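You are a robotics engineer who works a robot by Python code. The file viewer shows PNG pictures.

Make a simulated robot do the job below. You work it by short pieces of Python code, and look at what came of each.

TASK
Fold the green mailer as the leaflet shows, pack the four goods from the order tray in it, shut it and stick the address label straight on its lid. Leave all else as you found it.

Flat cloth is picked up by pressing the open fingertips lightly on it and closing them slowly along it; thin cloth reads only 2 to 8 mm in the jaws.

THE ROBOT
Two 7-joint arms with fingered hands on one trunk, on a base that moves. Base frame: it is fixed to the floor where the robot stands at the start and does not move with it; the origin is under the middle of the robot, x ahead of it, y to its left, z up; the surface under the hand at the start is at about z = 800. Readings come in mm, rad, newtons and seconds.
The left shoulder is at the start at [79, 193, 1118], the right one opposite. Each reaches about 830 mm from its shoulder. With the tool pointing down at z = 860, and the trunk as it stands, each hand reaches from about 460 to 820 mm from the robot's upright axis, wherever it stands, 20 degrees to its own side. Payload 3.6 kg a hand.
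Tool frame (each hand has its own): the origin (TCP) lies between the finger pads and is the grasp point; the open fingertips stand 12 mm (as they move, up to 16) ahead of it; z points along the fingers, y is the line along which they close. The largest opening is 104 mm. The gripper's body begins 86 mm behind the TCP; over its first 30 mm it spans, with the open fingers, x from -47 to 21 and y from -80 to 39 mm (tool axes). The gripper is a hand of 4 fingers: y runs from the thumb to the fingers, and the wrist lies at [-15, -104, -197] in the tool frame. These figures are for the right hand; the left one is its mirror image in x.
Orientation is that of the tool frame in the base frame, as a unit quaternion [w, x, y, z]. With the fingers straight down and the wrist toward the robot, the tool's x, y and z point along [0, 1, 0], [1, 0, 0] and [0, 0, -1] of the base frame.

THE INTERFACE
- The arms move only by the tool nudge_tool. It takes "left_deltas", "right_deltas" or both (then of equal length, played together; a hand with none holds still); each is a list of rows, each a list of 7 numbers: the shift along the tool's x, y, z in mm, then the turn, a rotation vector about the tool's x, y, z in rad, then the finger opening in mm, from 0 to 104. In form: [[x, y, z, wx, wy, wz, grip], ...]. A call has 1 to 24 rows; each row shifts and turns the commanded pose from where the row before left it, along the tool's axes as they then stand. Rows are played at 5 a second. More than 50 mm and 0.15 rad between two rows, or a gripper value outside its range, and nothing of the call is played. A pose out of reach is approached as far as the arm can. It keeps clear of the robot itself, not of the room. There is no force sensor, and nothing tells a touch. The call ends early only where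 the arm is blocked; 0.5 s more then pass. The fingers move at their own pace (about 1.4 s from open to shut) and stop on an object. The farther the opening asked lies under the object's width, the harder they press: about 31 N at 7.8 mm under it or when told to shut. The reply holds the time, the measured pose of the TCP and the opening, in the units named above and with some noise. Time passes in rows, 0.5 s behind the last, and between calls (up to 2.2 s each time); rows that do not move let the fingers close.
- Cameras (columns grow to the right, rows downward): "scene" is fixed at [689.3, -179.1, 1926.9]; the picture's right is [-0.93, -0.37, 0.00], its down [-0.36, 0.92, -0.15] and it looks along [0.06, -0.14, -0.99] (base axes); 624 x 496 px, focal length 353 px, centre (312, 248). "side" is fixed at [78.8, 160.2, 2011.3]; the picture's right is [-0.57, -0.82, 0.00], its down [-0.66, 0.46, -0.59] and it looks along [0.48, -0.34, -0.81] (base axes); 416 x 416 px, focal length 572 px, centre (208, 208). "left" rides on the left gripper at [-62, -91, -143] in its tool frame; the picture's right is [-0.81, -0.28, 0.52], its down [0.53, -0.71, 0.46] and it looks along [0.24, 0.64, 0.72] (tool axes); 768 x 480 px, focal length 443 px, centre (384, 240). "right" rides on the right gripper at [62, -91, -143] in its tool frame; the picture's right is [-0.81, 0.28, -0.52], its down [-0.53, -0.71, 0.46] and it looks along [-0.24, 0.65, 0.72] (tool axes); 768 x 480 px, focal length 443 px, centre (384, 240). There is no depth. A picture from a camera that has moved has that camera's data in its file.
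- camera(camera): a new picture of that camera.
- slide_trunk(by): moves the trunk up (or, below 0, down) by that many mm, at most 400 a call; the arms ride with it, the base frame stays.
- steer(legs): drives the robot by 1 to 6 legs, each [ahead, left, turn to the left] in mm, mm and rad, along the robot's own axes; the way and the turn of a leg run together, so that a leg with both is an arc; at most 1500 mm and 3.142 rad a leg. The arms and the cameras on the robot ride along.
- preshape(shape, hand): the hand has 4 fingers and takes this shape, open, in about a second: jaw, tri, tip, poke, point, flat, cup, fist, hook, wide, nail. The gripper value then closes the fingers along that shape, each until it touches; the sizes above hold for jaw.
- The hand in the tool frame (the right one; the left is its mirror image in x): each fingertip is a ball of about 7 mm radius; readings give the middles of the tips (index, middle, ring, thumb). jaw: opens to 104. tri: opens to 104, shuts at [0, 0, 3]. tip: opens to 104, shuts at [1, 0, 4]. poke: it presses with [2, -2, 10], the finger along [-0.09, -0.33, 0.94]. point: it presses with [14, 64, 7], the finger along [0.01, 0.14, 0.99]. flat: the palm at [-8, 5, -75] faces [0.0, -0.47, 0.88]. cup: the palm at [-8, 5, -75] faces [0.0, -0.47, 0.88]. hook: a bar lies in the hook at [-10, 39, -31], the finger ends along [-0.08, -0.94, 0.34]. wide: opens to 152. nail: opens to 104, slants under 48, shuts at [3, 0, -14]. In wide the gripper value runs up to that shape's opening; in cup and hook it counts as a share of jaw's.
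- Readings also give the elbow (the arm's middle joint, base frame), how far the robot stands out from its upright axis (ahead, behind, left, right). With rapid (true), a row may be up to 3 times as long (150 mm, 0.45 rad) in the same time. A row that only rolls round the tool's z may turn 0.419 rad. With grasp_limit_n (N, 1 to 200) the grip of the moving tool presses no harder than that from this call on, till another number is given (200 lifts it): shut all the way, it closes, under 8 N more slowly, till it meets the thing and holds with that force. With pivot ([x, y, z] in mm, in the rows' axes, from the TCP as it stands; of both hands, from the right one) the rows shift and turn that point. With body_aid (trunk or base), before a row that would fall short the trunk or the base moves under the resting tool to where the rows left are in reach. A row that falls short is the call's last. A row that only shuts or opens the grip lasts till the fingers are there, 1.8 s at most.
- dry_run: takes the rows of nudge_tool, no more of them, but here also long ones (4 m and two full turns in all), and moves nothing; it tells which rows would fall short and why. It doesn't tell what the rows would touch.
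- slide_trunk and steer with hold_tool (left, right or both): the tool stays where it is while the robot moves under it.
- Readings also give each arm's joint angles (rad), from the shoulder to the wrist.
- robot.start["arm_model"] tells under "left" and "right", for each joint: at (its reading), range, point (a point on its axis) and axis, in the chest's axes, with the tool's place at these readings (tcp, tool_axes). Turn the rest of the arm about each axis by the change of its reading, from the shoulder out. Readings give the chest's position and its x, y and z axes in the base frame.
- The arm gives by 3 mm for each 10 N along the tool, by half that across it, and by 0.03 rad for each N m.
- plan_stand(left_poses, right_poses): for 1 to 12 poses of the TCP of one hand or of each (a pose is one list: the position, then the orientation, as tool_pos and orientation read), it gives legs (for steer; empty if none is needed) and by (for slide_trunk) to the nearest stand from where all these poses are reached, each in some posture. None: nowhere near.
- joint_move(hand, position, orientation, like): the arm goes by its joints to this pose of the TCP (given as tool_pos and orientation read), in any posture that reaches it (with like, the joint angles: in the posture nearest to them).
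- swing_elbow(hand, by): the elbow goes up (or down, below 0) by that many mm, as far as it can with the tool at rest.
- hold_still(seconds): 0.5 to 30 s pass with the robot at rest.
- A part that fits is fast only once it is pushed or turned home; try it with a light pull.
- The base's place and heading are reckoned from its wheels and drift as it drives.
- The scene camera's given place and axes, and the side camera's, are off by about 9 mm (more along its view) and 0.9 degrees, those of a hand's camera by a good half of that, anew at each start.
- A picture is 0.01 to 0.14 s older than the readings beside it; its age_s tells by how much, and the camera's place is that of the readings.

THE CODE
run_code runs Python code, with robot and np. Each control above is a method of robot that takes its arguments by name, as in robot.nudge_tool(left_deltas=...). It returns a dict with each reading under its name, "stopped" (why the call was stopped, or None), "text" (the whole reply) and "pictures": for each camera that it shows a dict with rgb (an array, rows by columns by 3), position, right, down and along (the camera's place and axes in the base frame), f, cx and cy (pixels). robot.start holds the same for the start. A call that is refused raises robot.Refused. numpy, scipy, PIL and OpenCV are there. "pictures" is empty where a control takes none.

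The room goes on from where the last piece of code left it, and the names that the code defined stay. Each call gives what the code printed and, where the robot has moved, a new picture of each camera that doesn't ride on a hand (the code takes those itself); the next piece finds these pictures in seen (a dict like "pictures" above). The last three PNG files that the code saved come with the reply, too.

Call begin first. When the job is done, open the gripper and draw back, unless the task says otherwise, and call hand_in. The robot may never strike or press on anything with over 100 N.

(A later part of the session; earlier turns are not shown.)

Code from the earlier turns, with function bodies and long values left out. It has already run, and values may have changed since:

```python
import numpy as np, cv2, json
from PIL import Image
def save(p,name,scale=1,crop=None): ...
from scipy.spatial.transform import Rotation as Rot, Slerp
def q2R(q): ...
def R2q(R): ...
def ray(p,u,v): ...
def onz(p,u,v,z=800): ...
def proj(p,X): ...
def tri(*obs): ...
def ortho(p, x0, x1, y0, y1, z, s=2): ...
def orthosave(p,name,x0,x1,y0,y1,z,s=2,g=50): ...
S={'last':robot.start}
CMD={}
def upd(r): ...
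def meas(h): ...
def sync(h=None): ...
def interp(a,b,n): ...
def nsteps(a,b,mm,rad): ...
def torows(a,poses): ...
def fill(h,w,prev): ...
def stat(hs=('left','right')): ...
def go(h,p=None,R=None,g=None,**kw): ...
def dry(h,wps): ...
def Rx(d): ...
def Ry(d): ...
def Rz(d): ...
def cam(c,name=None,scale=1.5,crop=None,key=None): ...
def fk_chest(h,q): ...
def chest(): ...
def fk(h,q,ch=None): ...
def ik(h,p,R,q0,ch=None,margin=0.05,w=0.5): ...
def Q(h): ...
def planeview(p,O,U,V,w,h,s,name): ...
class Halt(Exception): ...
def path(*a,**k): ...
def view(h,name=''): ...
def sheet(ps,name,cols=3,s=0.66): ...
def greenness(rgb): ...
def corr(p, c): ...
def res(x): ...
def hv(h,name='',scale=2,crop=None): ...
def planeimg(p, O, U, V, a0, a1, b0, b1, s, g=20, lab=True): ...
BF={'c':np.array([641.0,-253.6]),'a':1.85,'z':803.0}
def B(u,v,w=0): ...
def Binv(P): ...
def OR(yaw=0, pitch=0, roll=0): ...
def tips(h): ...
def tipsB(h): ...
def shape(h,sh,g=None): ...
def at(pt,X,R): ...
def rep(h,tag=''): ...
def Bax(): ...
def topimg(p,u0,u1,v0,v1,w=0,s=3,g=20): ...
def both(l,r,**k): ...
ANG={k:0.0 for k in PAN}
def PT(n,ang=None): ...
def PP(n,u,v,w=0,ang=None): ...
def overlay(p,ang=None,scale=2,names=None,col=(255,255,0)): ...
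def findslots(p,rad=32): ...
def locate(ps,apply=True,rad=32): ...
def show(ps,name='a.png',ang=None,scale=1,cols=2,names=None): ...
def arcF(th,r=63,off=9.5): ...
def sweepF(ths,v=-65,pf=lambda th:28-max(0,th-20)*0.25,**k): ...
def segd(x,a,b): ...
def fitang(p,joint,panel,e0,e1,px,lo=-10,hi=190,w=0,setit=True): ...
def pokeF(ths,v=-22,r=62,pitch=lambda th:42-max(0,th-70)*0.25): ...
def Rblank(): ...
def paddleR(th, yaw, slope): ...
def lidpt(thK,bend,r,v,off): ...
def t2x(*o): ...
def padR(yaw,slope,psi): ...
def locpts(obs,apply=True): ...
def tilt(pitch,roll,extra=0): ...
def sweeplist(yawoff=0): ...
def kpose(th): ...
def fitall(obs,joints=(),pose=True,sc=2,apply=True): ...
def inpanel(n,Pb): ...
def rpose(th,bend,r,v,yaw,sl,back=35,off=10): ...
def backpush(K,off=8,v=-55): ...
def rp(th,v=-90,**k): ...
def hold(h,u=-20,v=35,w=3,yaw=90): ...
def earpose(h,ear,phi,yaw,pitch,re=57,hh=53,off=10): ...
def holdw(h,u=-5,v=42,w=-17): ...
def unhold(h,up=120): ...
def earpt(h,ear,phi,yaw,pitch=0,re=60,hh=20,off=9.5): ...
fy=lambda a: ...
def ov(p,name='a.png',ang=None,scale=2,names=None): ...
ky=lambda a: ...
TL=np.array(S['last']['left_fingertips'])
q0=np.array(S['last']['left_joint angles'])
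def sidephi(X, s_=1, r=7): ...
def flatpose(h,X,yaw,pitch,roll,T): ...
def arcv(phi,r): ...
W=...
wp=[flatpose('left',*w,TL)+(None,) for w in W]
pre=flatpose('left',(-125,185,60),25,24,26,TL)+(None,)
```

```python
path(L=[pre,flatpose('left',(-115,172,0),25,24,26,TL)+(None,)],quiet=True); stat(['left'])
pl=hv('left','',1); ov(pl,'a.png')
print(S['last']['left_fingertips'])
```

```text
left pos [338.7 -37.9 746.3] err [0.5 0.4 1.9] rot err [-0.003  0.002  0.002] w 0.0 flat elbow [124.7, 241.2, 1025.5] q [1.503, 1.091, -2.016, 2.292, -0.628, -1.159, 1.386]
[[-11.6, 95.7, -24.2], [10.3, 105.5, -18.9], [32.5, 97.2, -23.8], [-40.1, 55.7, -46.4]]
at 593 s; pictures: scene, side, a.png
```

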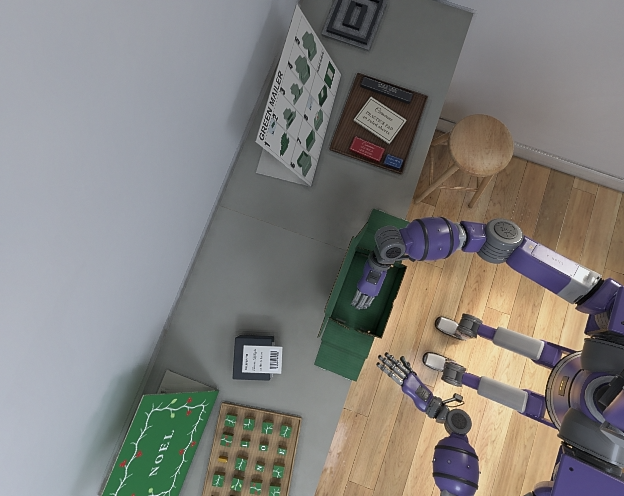

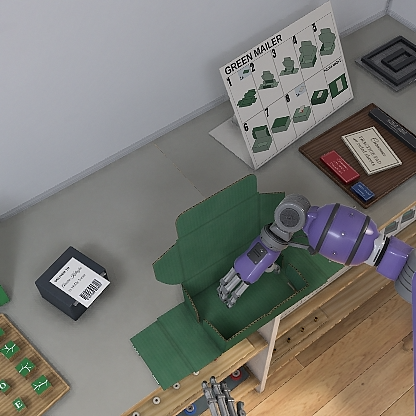

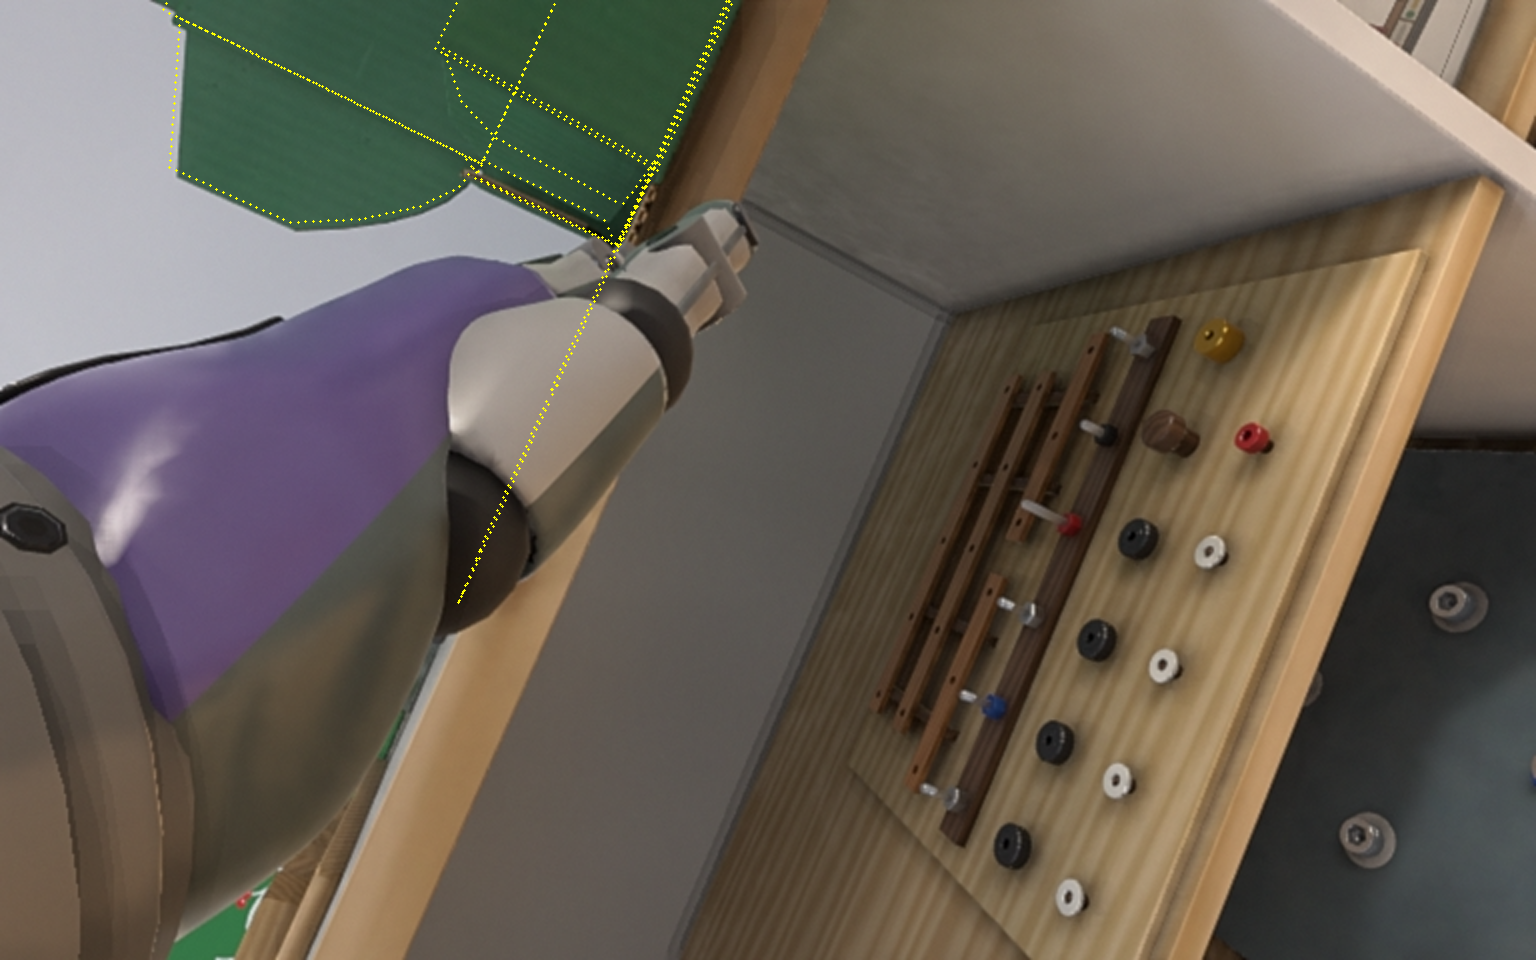

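```python
pr=hv('right','',1); locate([pr],apply=False)
go('right',B(0,-21,12),mm=20,quiet=True)
go('right',B(0,-21,-8),mm=3,quiet=True,tol=15); rep('right')
def repm(h,tag=''):
    p,R=meas(h); e=p-CMD[h][0]; w=Rot.from_matrix(R@CMD[h][1].T).as_rotvec()
    print(tag,h[0],'err',e.round(1),w.round(3),'tips',tipsB(h).round(0).tolist(),'w',S['last'][h+'_width'])
path(L=wp[:1],quiet=True); path(L=wp[1:2],mm=10,quiet=True); repm('left')
path(L=wp[2:5],mm=8,quiet=True); repm('left'); rep('right')
pl=hv('left','',1); pr=hv('right','',1); an=dict(ANG); an['SL']=27; show([pl,pr],ang=an)
```

```text
blank [ 526.454 -263.134    0.037] n 0 res []
 r err [0.1 1.1 9.8] [ 0.018 -0.01  -0.002] idx [-6.7 51.4  8. ] thumb [ -0.3 -92.2   4.7] w 128.4
 l err [-0.6  0.1  3.9] [-0.002  0.     0.004] tips [[-87.0, 159.0, -31.0], [-68.0, 173.0, -22.0], [-69.0, 194.0, -11.0], [-140.0, 153.0, -40.0]] w 0.0
 l err [-1.3 -0.2  2.1] [ 0.004  0.002 -0.001] tips [[-88.0, 160.0, 10.0], [-70.0, 175.0, 18.0], [-68.0, 195.0, 33.0], [-140.0, 155.0, 0.0]] w 0.0
 r err [-0.2  1.5 10. ] [ 0.018 -0.01  -0.002] idx [-7.  51.8  8.2] thumb [  0.2 -91.4   5.4] w 128.2
at 600 s; pictures: scene, side, a.png
```

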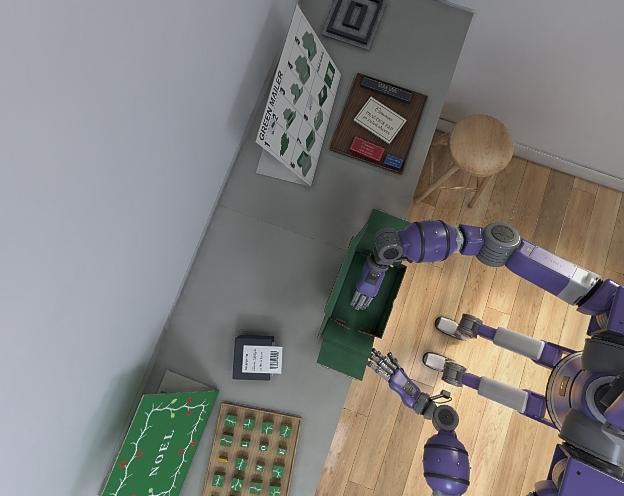

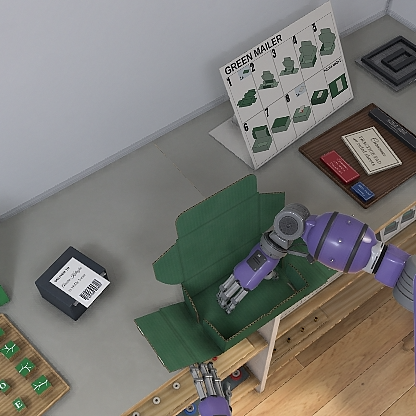

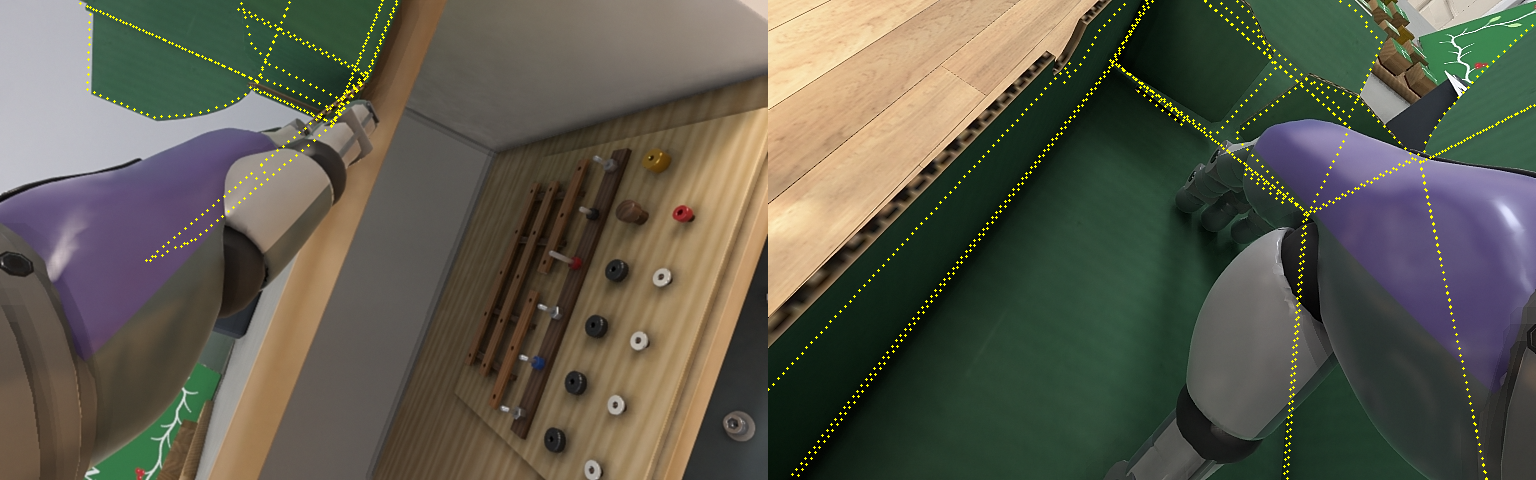

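```python
path(L=wp[5:7],mm=7,quiet=True); repm('left')
path(L=wp[7:10],mm=10,quiet=True); repm('left'); rep('right')
path(L=wp[10:],mm=10,quiet=True); repm('left'); rep('right')
pl=hv('left','',1); pr=hv('right','',1); an=dict(ANG); an['SL']=81; show([pl,pr],ang=an)
```

```text
l err [0.2 0.4 1.4] [-0.    -0.     0.001] tips [[-60.0, 163.0, 14.0], [-42.0, 177.0, 24.0], [-42.0, 198.0, 35.0], [-113.0, 158.0, 4.0]] w 0.0
 l err [-1.3 -0.2  1.2] [ 0.003  0.003 -0.001] tips [[-64.0, 155.0, 38.0], [-43.0, 164.0, 47.0], [-39.0, 187.0, 54.0], [-118.0, 156.0, 35.0]] w 96.2
 r err [2.5 2.  9.3] [ 0.02  -0.01  -0.012] idx [-3.6 52.3  7.7] thumb [  2.1 -91.    4.5] w 127.8
 l err [-0.7 -0.4  2.4] [ 0.002 -0.001  0.001] tips [[-66.0, 137.0, 59.0], [-42.0, 145.0, 63.0], [-34.0, 166.0, 67.0], [-119.0, 146.0, 58.0]] w 96.2
 r err [2.5 2.2 9.3] [ 0.02  -0.01  -0.014] idx [-3.4 52.5  7.7] thumb [  2.  -90.8   4.5] w 127.8
at 604 s; pictures: scene, side, a.png
```

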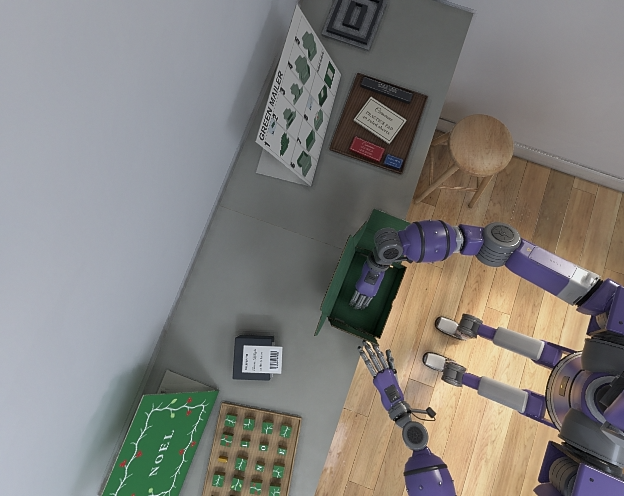

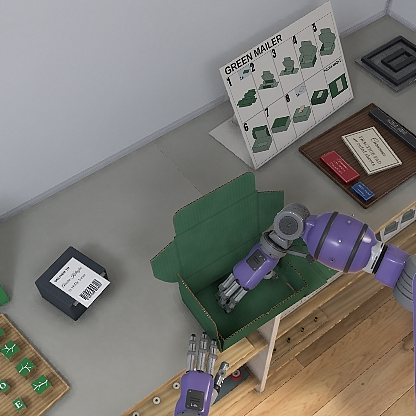

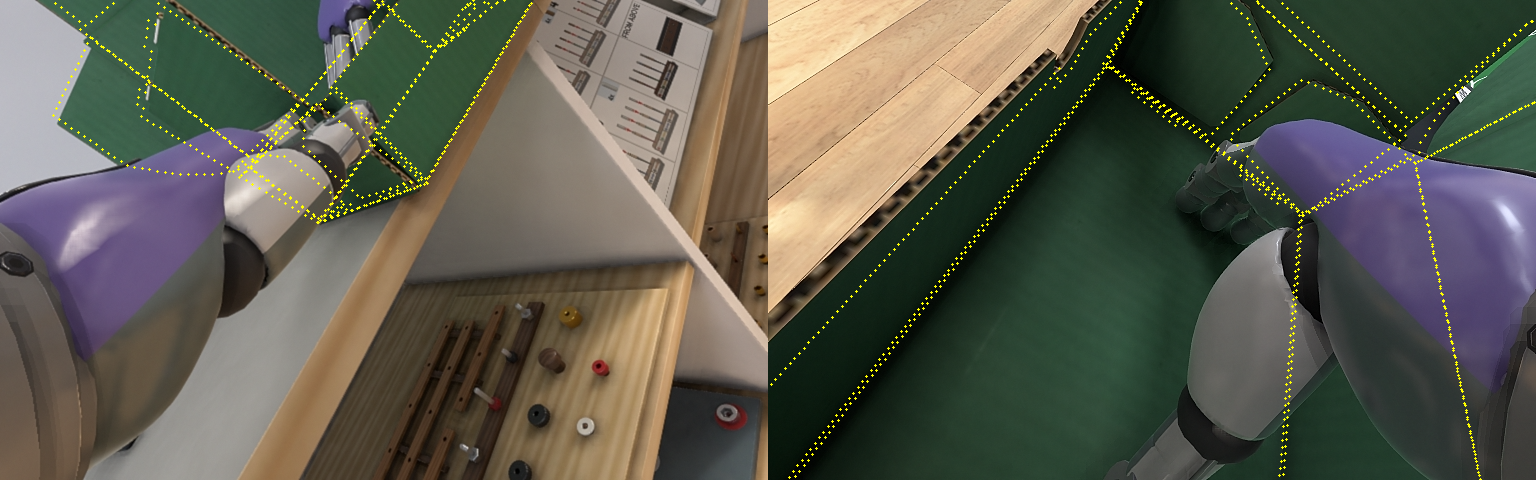

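```python
path(L=[flatpose('left',(-42,136,58),45,24,8,TL)+(None,)],mm=5,quiet=True); repm('left'); rep('right')
upd(robot.hold_still(seconds=0.5))
path(L=[flatpose('left',(-42,)+arcv(a,62),45,24,8,TL)+(None,) for a in (60,48,36,28)]+[flatpose('left',(-50,205,25),45,20,8,TL)+(None,),flatpose('left',(-60,270,50),45,10,0,TL)+(None,),flatpose('left',(-40,290,150),55,0,0,TL)+(None,)],mm=20,quiet=True)
shape('left','jaw',54)
go('left',B(-40,260,190),OR(-60,10),quiet=True)
ANG['SL']=52
pl=hv('left','',1); ov(pl,'a.png')
print(S['last']['left_fingertips'])
```

```text
l err [-2.5  1.4  2.2] [-0.011 -0.005  0.005] tips [[-68.0, 131.0, 59.0], [-44.0, 140.0, 62.0], [-36.0, 161.0, 66.0], [-120.0, 142.0, 59.0]] w 96.2
 r err [2.4 2.4 9.6] [ 0.024 -0.012 -0.014] idx [-3.6 52.7  8.3] thumb [  1.9 -90.6   4.5] w 127.1
[[-5.8, 33.2, 4.7], [11.5, 33.8, 4.3], [27.0, 34.2, 0.9], [0.4, -35.2, 4.0]]
at 616 s; pictures: scene, side, a.png
```

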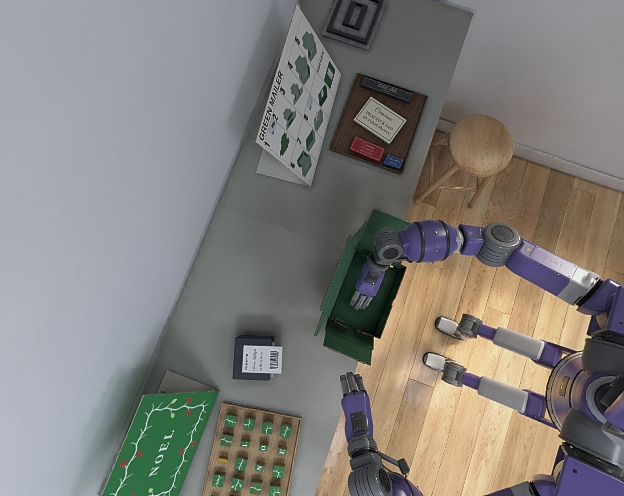

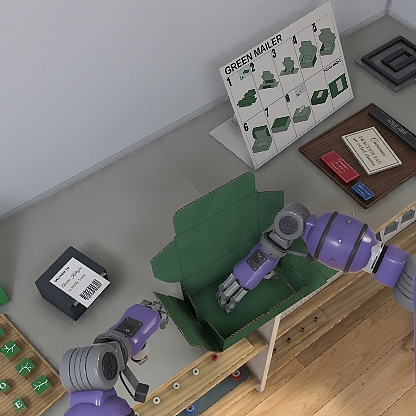

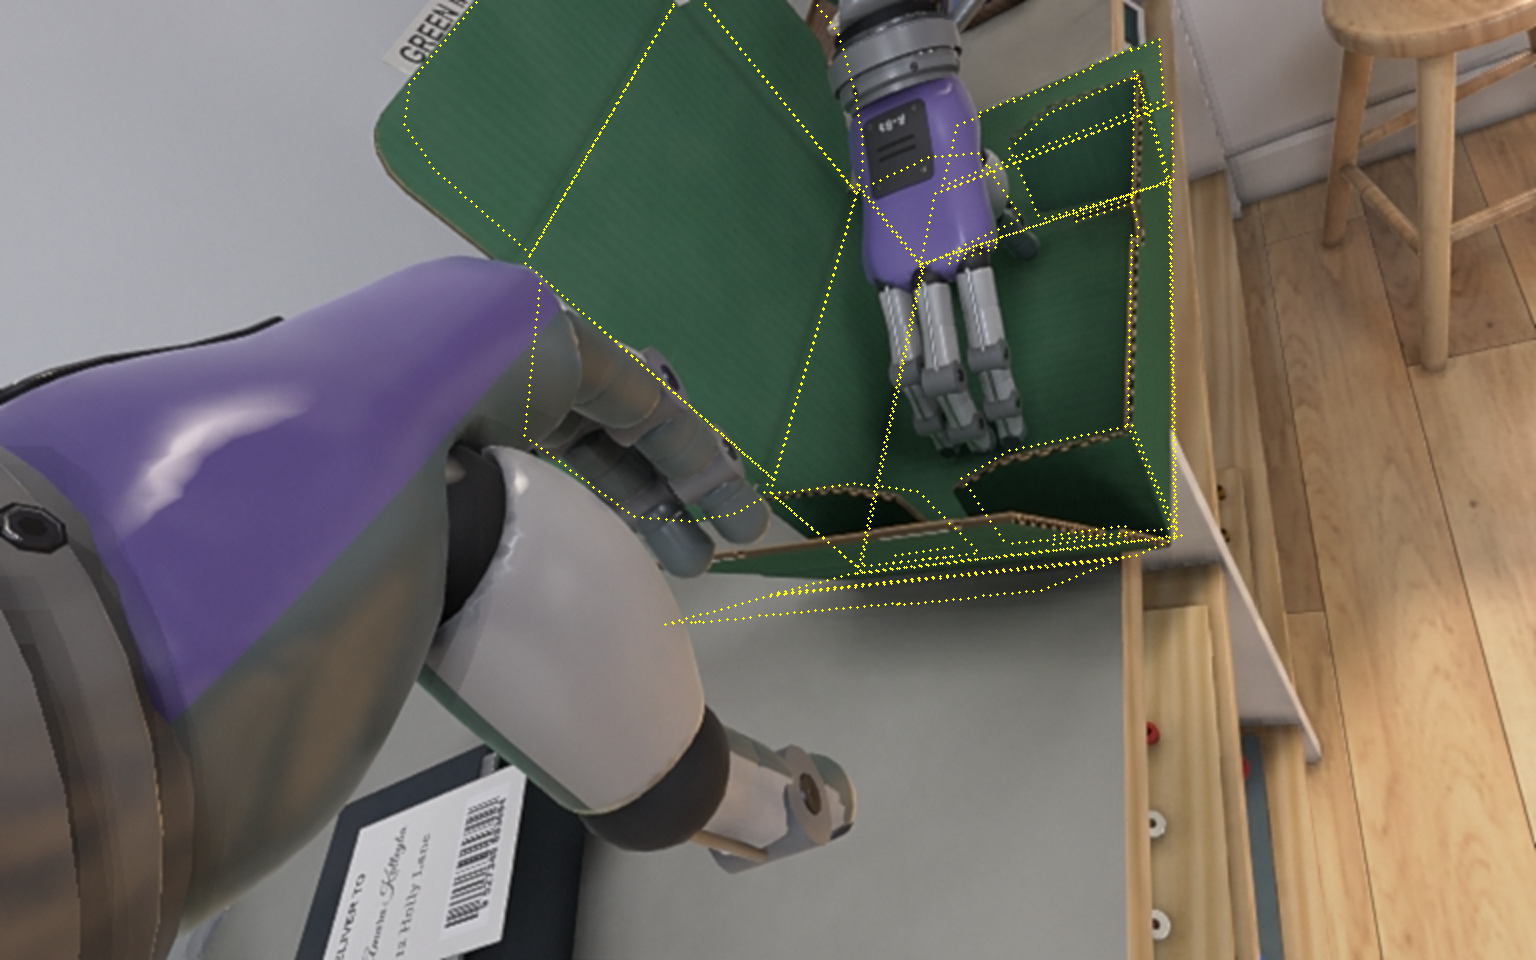

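```python
go('right',B(0,-21,30),mm=10,quiet=True,tol=15)
go('right',g=70,quiet=True)
upd(robot.steer(legs=[[70,0,0]],hold_tool='both')); print(S['last']['stopped']); sync('left'); sync('right'); CMD['right'][2] if False else None
stat(); print(CMD['left'][2],CMD['right'][2])
go('right',B(0,-52,30),OR(90,0),70,quiet=True)
def rollpose(h,phi,th,d,ht=None,pitch=20,g=54,u=-8,vt=127,off=9.5):
    s_=1 if h=='left' else -1; c='L' if s_>0 else 'R'
    an=dict(ANG); an['S'+c]=phi; an['D'+c]=th/2; an['I'+c]=th/2
    F=PP('I'+c,u,s_*(198+d),-off,an); fv=s_*F[1]; fw=F[2]
    if ht is not None:
        pitch=np.degrees(np.arctan2(fw-ht,vt-fv)); g=np.hypot(fw-ht,vt-fv)-15
    R=OR(-s_*90,pitch)
    return at([0,g/2+7,4.3],B(*F),R),R,float(max(0,g)),(round(fv,1),round(fw,1),round(pitch,1),round(g,1))
A1=[(40,0,55),(52,0,55),(64,0,55),(76,0,55),(88,0,55),(90,15,55),(90,30,55),(90,45,55),(90,60,55),(90,75,55)]
A2=[(90,90,55,60),(90,105,54,60),(90,120,52,59),(90,135,50,55),(90,150,48,50),(90,162,47,45),(90,172,46,40),(90,180,45,36)]
P1=[rollpose('left',*a) for a in A1]; P2=[rollpose('left',*a) for a in A2]
for x in P1+P2: print(x[3])
d=dry('left',[x[:3] for x in P1+P2])
pl=hv('left','',1); ov(pl,'a.png')
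```

```text
None
left pos [486.4  -2.6 994.9] err [0. 0. 0.] rot err [0. 0. 0.] w 54.5 jaw elbow [199.9, 245.2, 1043.8] q [1.382, 1.08, -0.497, 1.899, 1.719, -1.293, -0.422]
right pos [ 525.  -283.1  832.7] err [0. 0. 0.] rot err [0. 0. 0.] w 72.1 wide elbow [308.5, -558.9, 1001.2] q [1.576, 0.585, -1.051, 1.461, 1.599, -1.283, -0.89]
54 70
(np.float64(226.8), np.float64(79.6), 20, 54)
(np.float64(207.6), np.float64(100.5), 20, 54)
(np.float64(184.5), np.float64(117.1), 20, 54)
(np.float64(158.5), np.float64(128.4), 20, 54)
(np.float64(130.7), np.float64(134.1), 20, 54)
(np.float64(110.6), np.float64(134.8), 20, 54)
(np.float64(95.6), np.float64(131.2), 20, 54)
(np.float64(82.1), np.float64(123.9), 20, 54)
(np.float64(70.8), np.float64(113.5), 20, 54)
(np.float64(62.5), np.float64(100.6), 20, 54)
(np.float64(57.8), np.float64(86.0), np.float64(20.6), np.float64(59.0))
(np.float64(57.8), np.float64(71.1), np.float64(9.1), np.float64(55.1))
(np.float64(62.4), np.float64(57.5), np.float64(-1.3), np.float64(49.6))
(np.float64(69.9), np.float64(46.0), np.float64(-8.9), np.float64(42.8))
(np.float64(79.7), np.float64(37.2), np.float64(-15.1), np.float64(34.0))
(np.float64(88.3), np.float64(31.8), np.float64(-18.9), np.float64(25.9))
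(np.float64(96.0), np.float64(28.9), np.float64(-19.7), np.float64(17.9))
(np.float64(102.3), np.float64(27.8), np.float64(-18.4), np.float64(11.0))
every row is in reach
left fingertips at the last pose, as now bent (base frame): [[510.0, -181.0, 824.0], [527.0, -181.0, 824.0], [543.0, -183.0, 828.0], [516.0, -116.0, 847.0]]
at 622 s; pictures: scene, side, a.png
```

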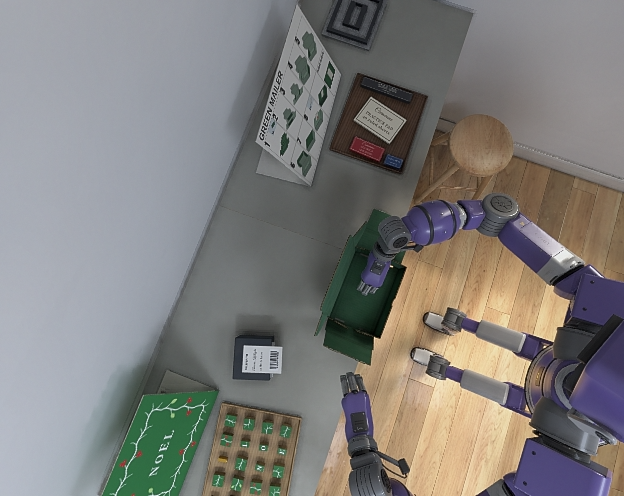

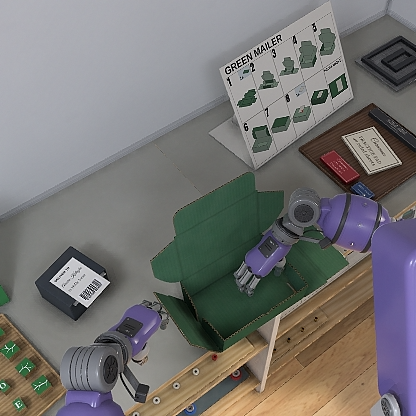

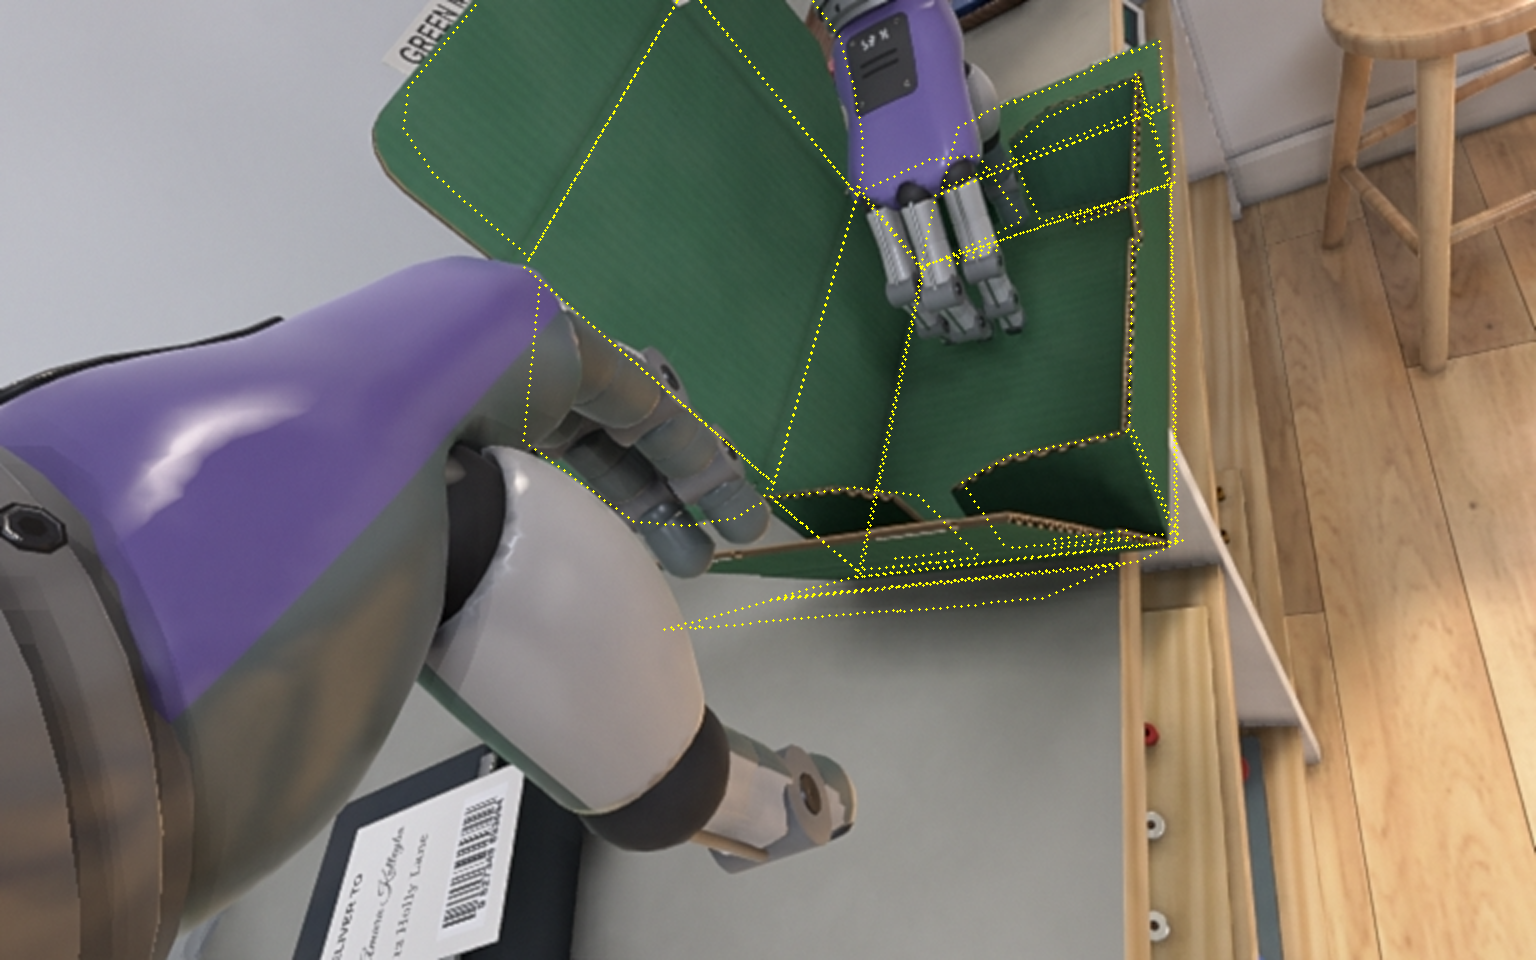

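```python
pr=hv('right','',1); locate([pr],apply=False)
BF['c']=BF['c']+[1.2,-1.2]
print(S['last']['right_fingertips'])
go('right',B(0,-52,18),mm=20,quiet=True)
go('right',B(0,-52,-2),mm=3,quiet=True,tol=17); rep('right')
P1=[rollpose('left',*a) for a in A1]; P2=[rollpose('left',*a) for a in A2]
go('left',P1[0][0]+[0,10,100],P1[0][1],quiet=True)
go('left',*P1[0][:3],quiet=True); repm('left')
path(L=[x[:3] for x in P1[1:5]],mm=14,quiet=True); repm('left'); rep('right')
path(L=[x[:3] for x in P1[5:8]],mm=10,quiet=True); repm('left'); rep('right')
pl=hv('left','',1); pr=hv('right','',1); an=dict(ANG,SL=90,DL=22,IL=23); show([pl,pr],ang=an)
```

```text
blank [ 526.454 -263.134    0.037] n 0 res []
[[5.6, 42.6, 3.9], [-11.2, 42.1, 4.0], [-27.4, 43.2, -0.5], [-0.1, -42.9, 3.5]]
 r err [ 1.3  0.9 14.1] [ 0.004 -0.004  0.001] idx [ -5.6 -10.1   8.4] thumb [  1.5 -94.9   9.2] w 69.0
 l err [-3.9  1.8 -0.2] [ 0.003 -0.004  0.002] tips [[-18.0, 229.0, 79.0], [-0.0, 229.0, 79.0], [15.0, 230.0, 83.0], [-11.0, 294.0, 56.0]] w 54.5
 l err [-0.1  1.8  0.5] [ 0.001 -0.001  0.004] tips [[-14.0, 133.0, 134.0], [3.0, 132.0, 136.0], [19.0, 134.0, 138.0], [-8.0, 198.0, 111.0]] w 54.9
 r err [ 1.5  0.8 13.9] [ 0.006 -0.008  0.001] idx [ -5.4 -10.2   8.3] thumb [  1.7 -94.9   8.9] w 68.0
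 l err [-2.   0.9  1.5] [ 0.001 -0.001  0.004] tips [[-16.0, 85.0, 125.0], [1.0, 82.0, 127.0], [17.0, 84.0, 129.0], [-10.0, 148.0, 102.0]] w 53.2
 r err [ 1.5  0.9 13.9] [ 0.006 -0.008  0.001] idx [ -5.4 -10.1   8.3] thumb [  1.7 -94.8   8.9] w 68.0
at 633 s; pictures: scene, side, a.png
```

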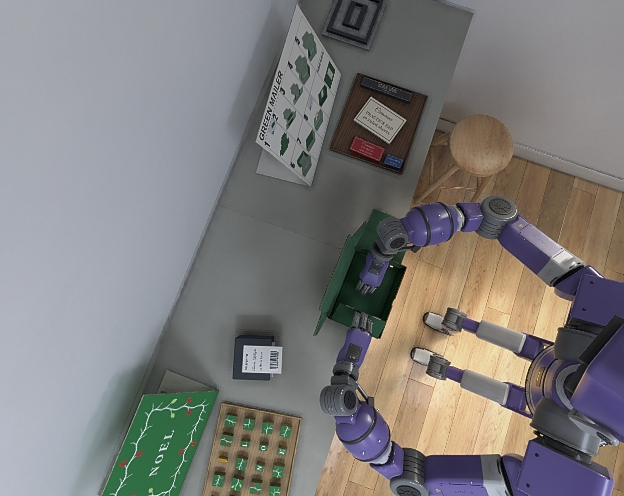

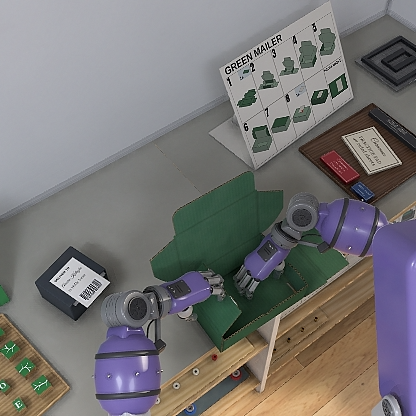

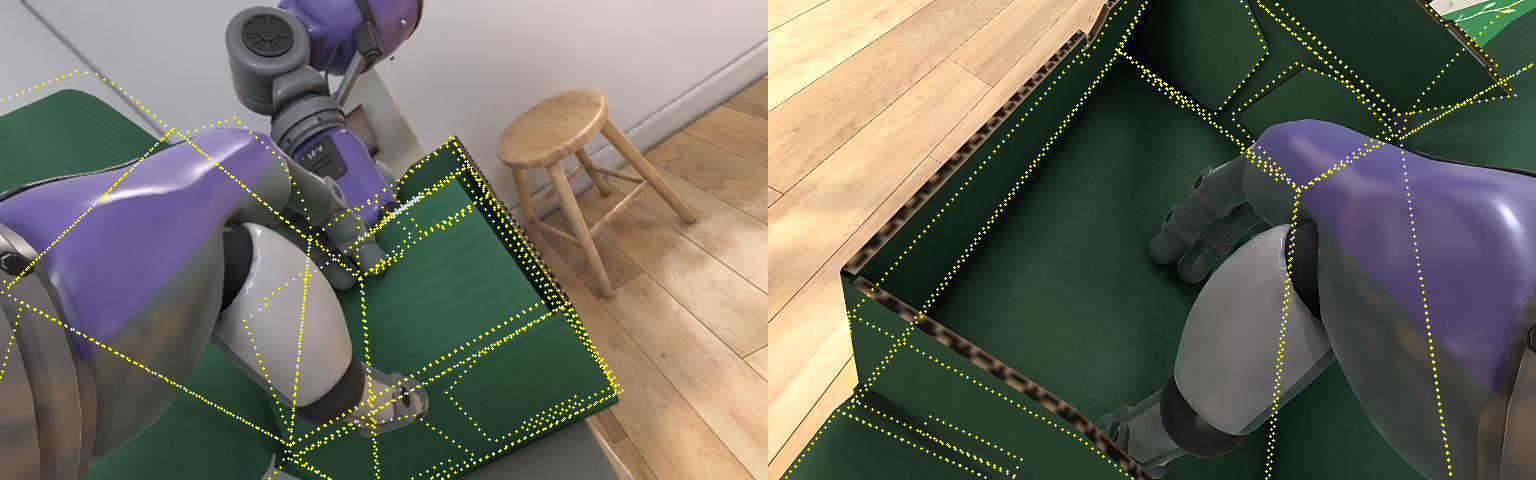

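```python
path(L=[x[:3] for x in P1[8:]+P2[:1]],mm=8,quiet=True); repm('left'); rep('right')
pl=hv('left','',1); pr=hv('right','',1); an=dict(ANG,SL=90,DL=45,IL=45); ims=[overlay(p,an,1,['base','SL','DL','IL']) for p in (pl,pr)]
path(L=[x[:3] for x in P2[1:3]],mm=8,quiet=True); repm('left'); rep('right')
pl=hv('left','',1); pr=hv('right','',1); an=dict(ANG,SL=90,DL=60,IL=60); ims+=[overlay(p,an,1,['base','SL','DL','IL']) for p in (pl,pr)]
sheet(ims,'a.png',2,1)
```

```text
l err [-2.1  0.5  1.2] [-0.002  0.002  0.001] tips [[-16.0, 58.0, 88.0], [1.0, 57.0, 88.0], [17.0, 59.0, 91.0], [-9.0, 130.0, 62.0]] w 60.7
 r err [ 1.5  0.9 13.9] [ 0.006 -0.008  0.001] idx [ -5.4 -10.1   8.3] thumb [  1.7 -94.8   8.9] w 68.0
 l err [-2.2  3.2  1.6] [ 0.005 -0.     0.001] tips [[-16.0, 72.0, 61.0], [1.0, 68.0, 59.0], [17.0, 71.0, 62.0], [-10.0, 129.0, 63.0]] w 43.2
 r err [ 1.5  1.  13.9] [ 0.006 -0.008  0.001] idx [ -5.4 -10.    8.3] thumb [  1.8 -95.6   8.8] w 67.6
at 636 s; pictures: scene, side, a.png
```

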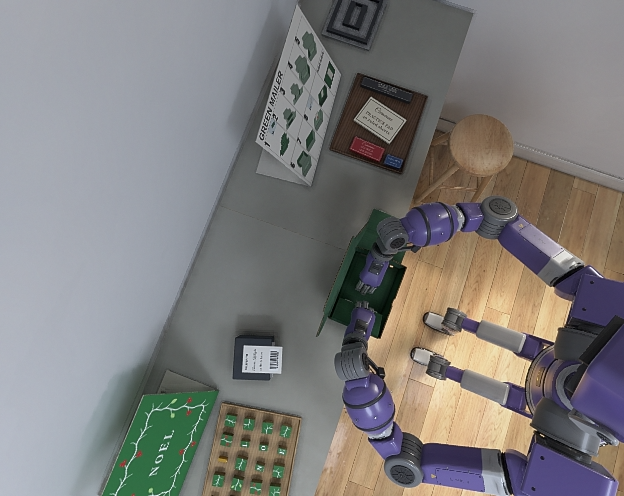

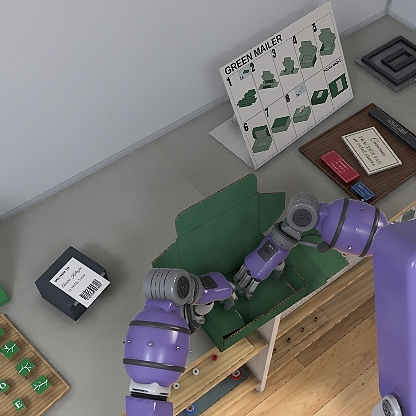

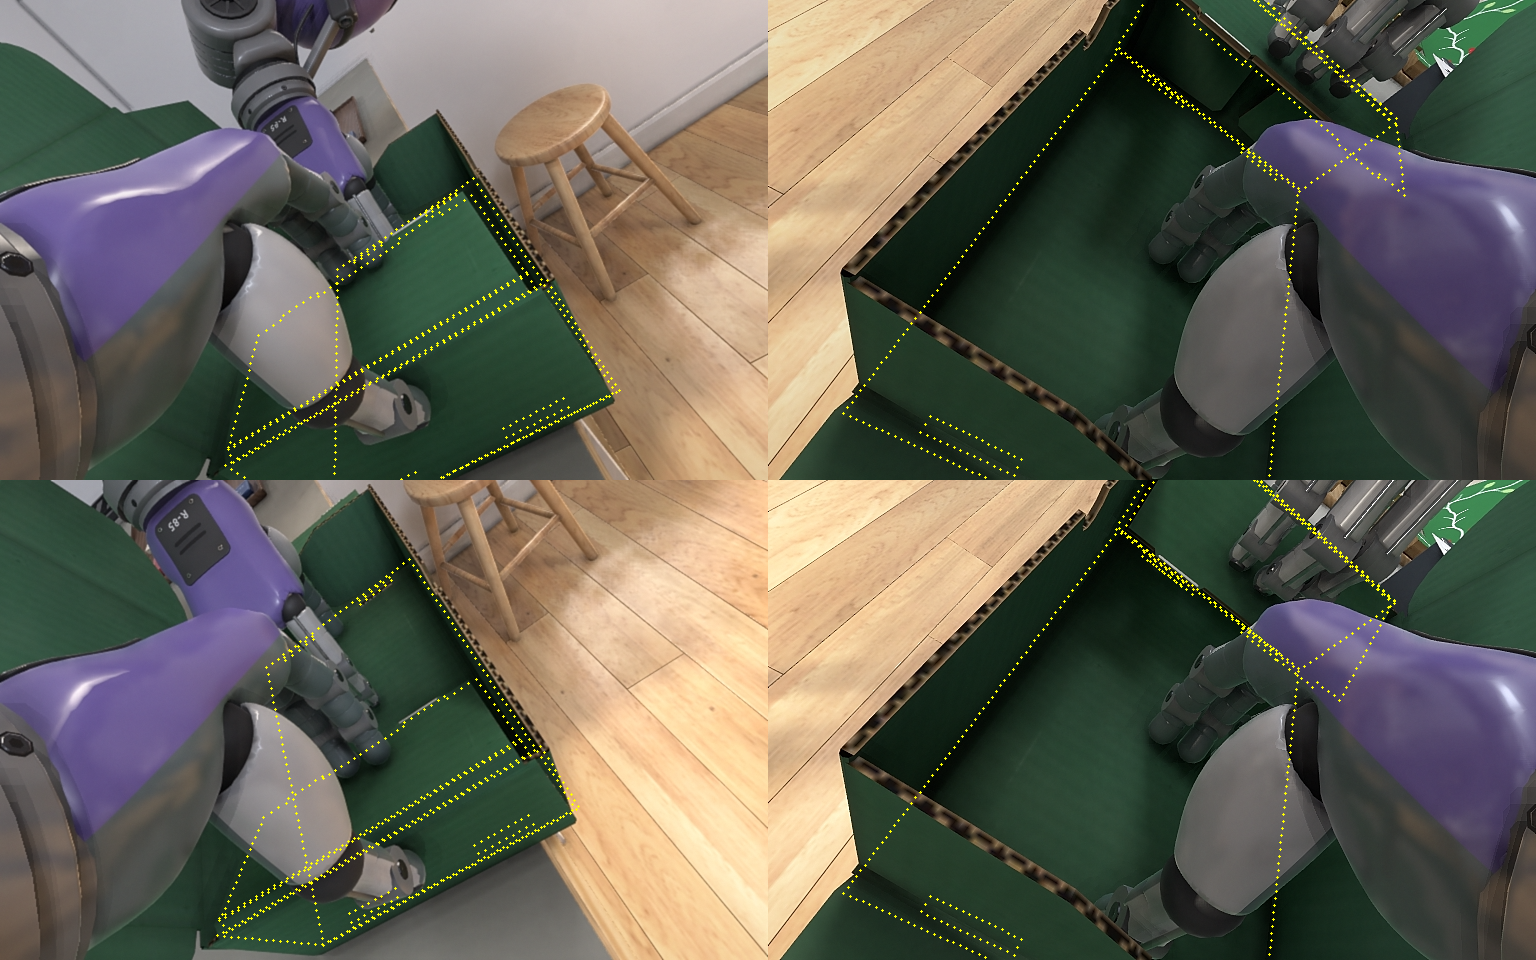

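```python
ANG['K']=89
path(L=[x[:3] for x in P2[3:5]],mm=6,quiet=True); repm('left'); rep('right')
pl=hv('left','',1); pr=hv('right','',1); an=dict(ANG,SL=90,DL=75,IL=75); ims=[overlay(p,an,1,['base','SL','DL','IL']) for p in (pl,pr)]
path(L=[x[:3] for x in P2[5:7]],mm=5,quiet=True); repm('left'); rep('right')
pl=hv('left','',1); pr=hv('right','',1); an=dict(ANG,SL=90,DL=86,IL=86); ims+=[overlay(p,an,1,['base','SL','DL','IL']) for p in (pl,pr)]
sheet(ims,'a.png',2,1)
```

```text
l err [-2.8  2.3  4.6] [ 0.003 -0.002  0.001] tips [[-16.0, 87.0, 46.0], [1.0, 84.0, 43.0], [17.0, 83.0, 46.0], [-12.0, 127.0, 57.0]] w 33.3
 r err [ 1.4  1.  13.9] [ 0.006 -0.006 -0.001] idx [-5.4 -9.9  8.3] thumb [  1.6 -95.6   8.8] w 67.6
 l err [-2.2  2.1  3.5] [-0.    -0.002 -0.003] tips [[-17.0, 100.0, 35.0], [1.0, 98.0, 35.0], [17.0, 97.0, 37.0], [-10.0, 128.0, 46.0]] w 21.3
 r err [ 1.3  1.  13.9] [ 0.004 -0.006 -0.003] idx [-5.5 -9.9  8.2] thumb [  1.4 -95.7   8.9] w 67.6
at 639 s; pictures: scene, side, a.png
```

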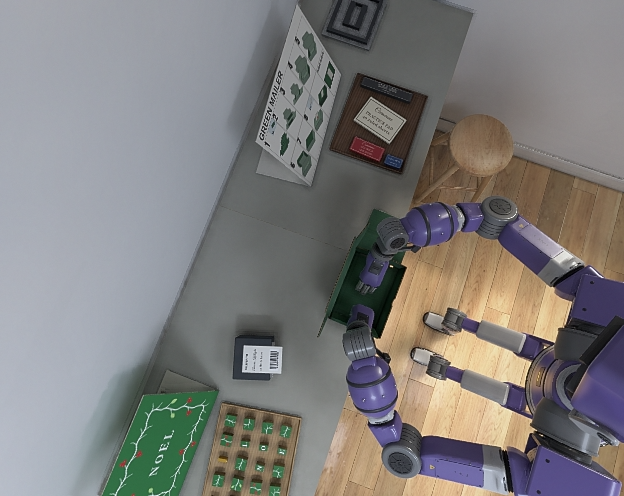

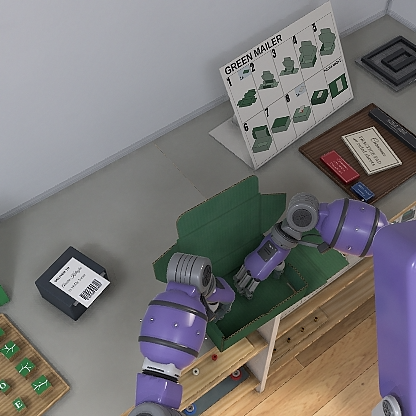

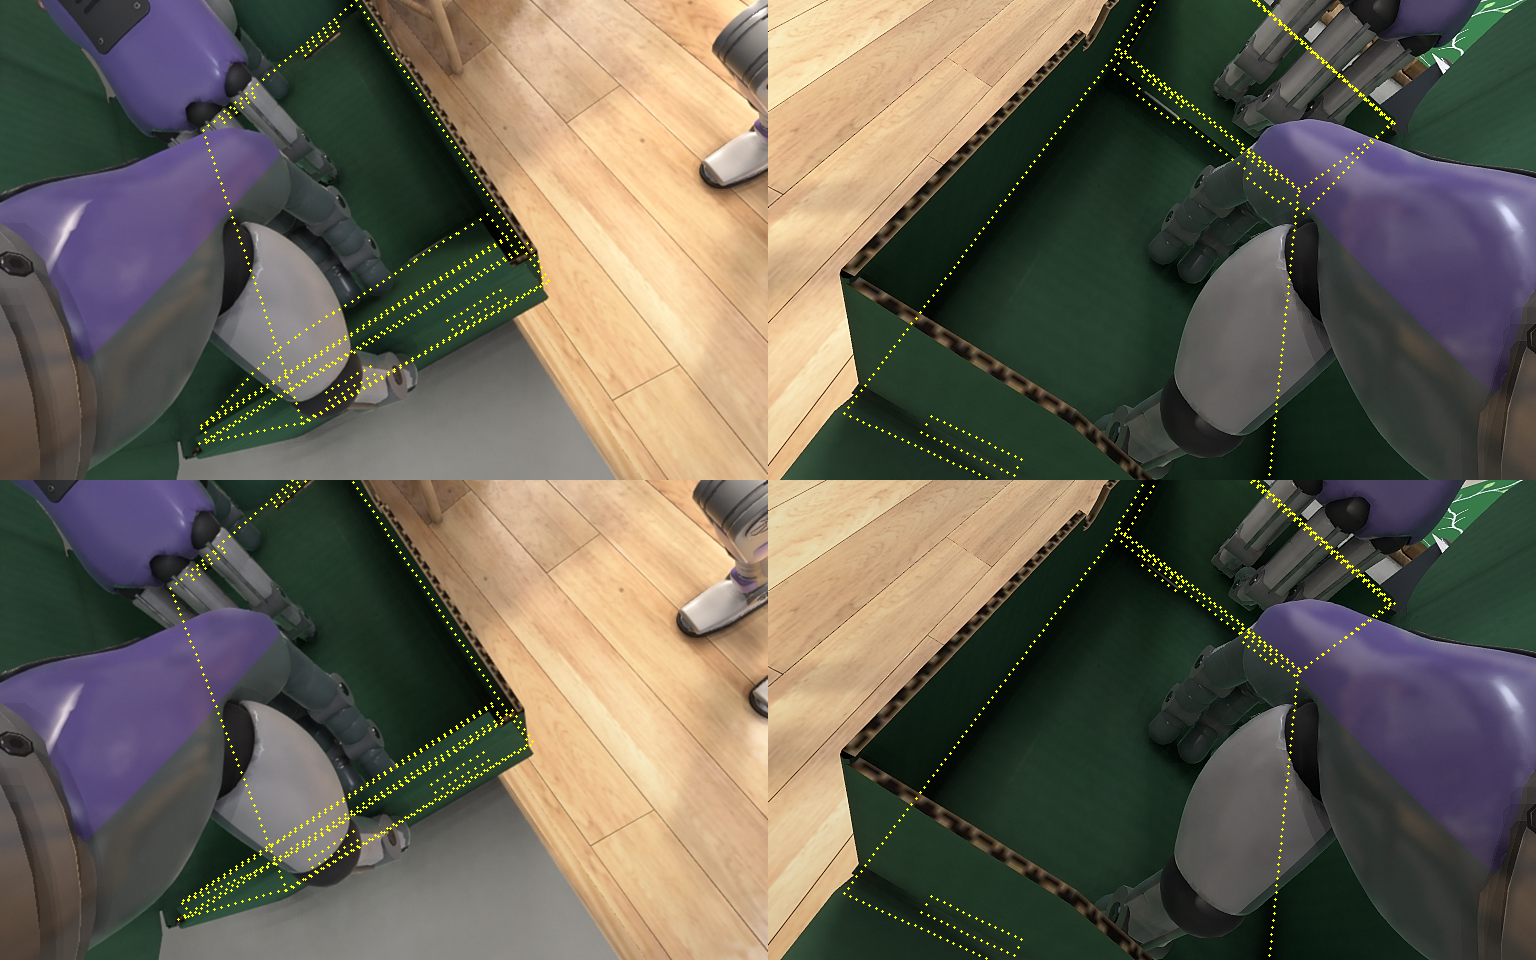

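```python
BF['c']=BF['c']+[0,2.0]
x=rollpose('left',90,180,46,33); print(x[3])
go('left',x[0],x[1],12,mm=4,quiet=True); repm('left')
go('left',g=0,quiet=True,grasp_limit_n=30); repm('left'); rep('right')
pr=hv('right','',1); Image.fromarray(np.clip(cv2.resize(np.asarray(pr['rgb'])[0:240,280:640].astype(np.float32),None,fx=3,fy=3,interpolation=cv2.INTER_CUBIC)*2.2,0,255).astype(np.uint8)).save('b.png')
go('left',g=24,quiet=True); go('left',g=40,quiet=True); repm('left')
pr=hv('right','',1); Image.fromarray(np.clip(cv2.resize(np.asarray(pr['rgb'])[0:240,280:640].astype(np.float32),None,fx=3,fy=3,interpolation=cv2.INTER_CUBIC)*2.2,0,255).astype(np.uint8)).save('c.png')
pl=hv('left','a.png',1)
```

```text
(np.float64(102.3), np.float64(26.8), np.float64(-14.1), np.float64(10.5))
 l err [-1.7 -0.7  5.3] [ 0.001 -0.004 -0.001] tips [[-16.0, 102.0, 34.0], [1.0, 101.0, 34.0], [18.0, 101.0, 36.0], [-10.0, 126.0, 41.0]] w 19.4
 l err [-2.8 -0.2  5.6] [ 0.001 -0.002 -0.003] tips [[-17.0, 104.0, 34.0], [1.0, 102.0, 34.0], [16.0, 103.0, 37.0], [-10.0, 125.0, 41.0]] w 14.3
 r err [ 1.3  0.7 13.9] [ 0.004 -0.006 -0.003] idx [ -5.5 -12.2   8.2] thumb [  1.3 -97.    8.8] w 67.6
 l err [-2.9  0.8  2.2] [ 0.005  0.    -0.001] tips [[-18.0, 87.0, 25.0], [-0.0, 87.0, 25.0], [16.0, 88.0, 29.0], [-10.0, 142.0, 40.0]] w 40.3
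at 643 s; pictures: scene, side, b.png, c.png, a.png
```

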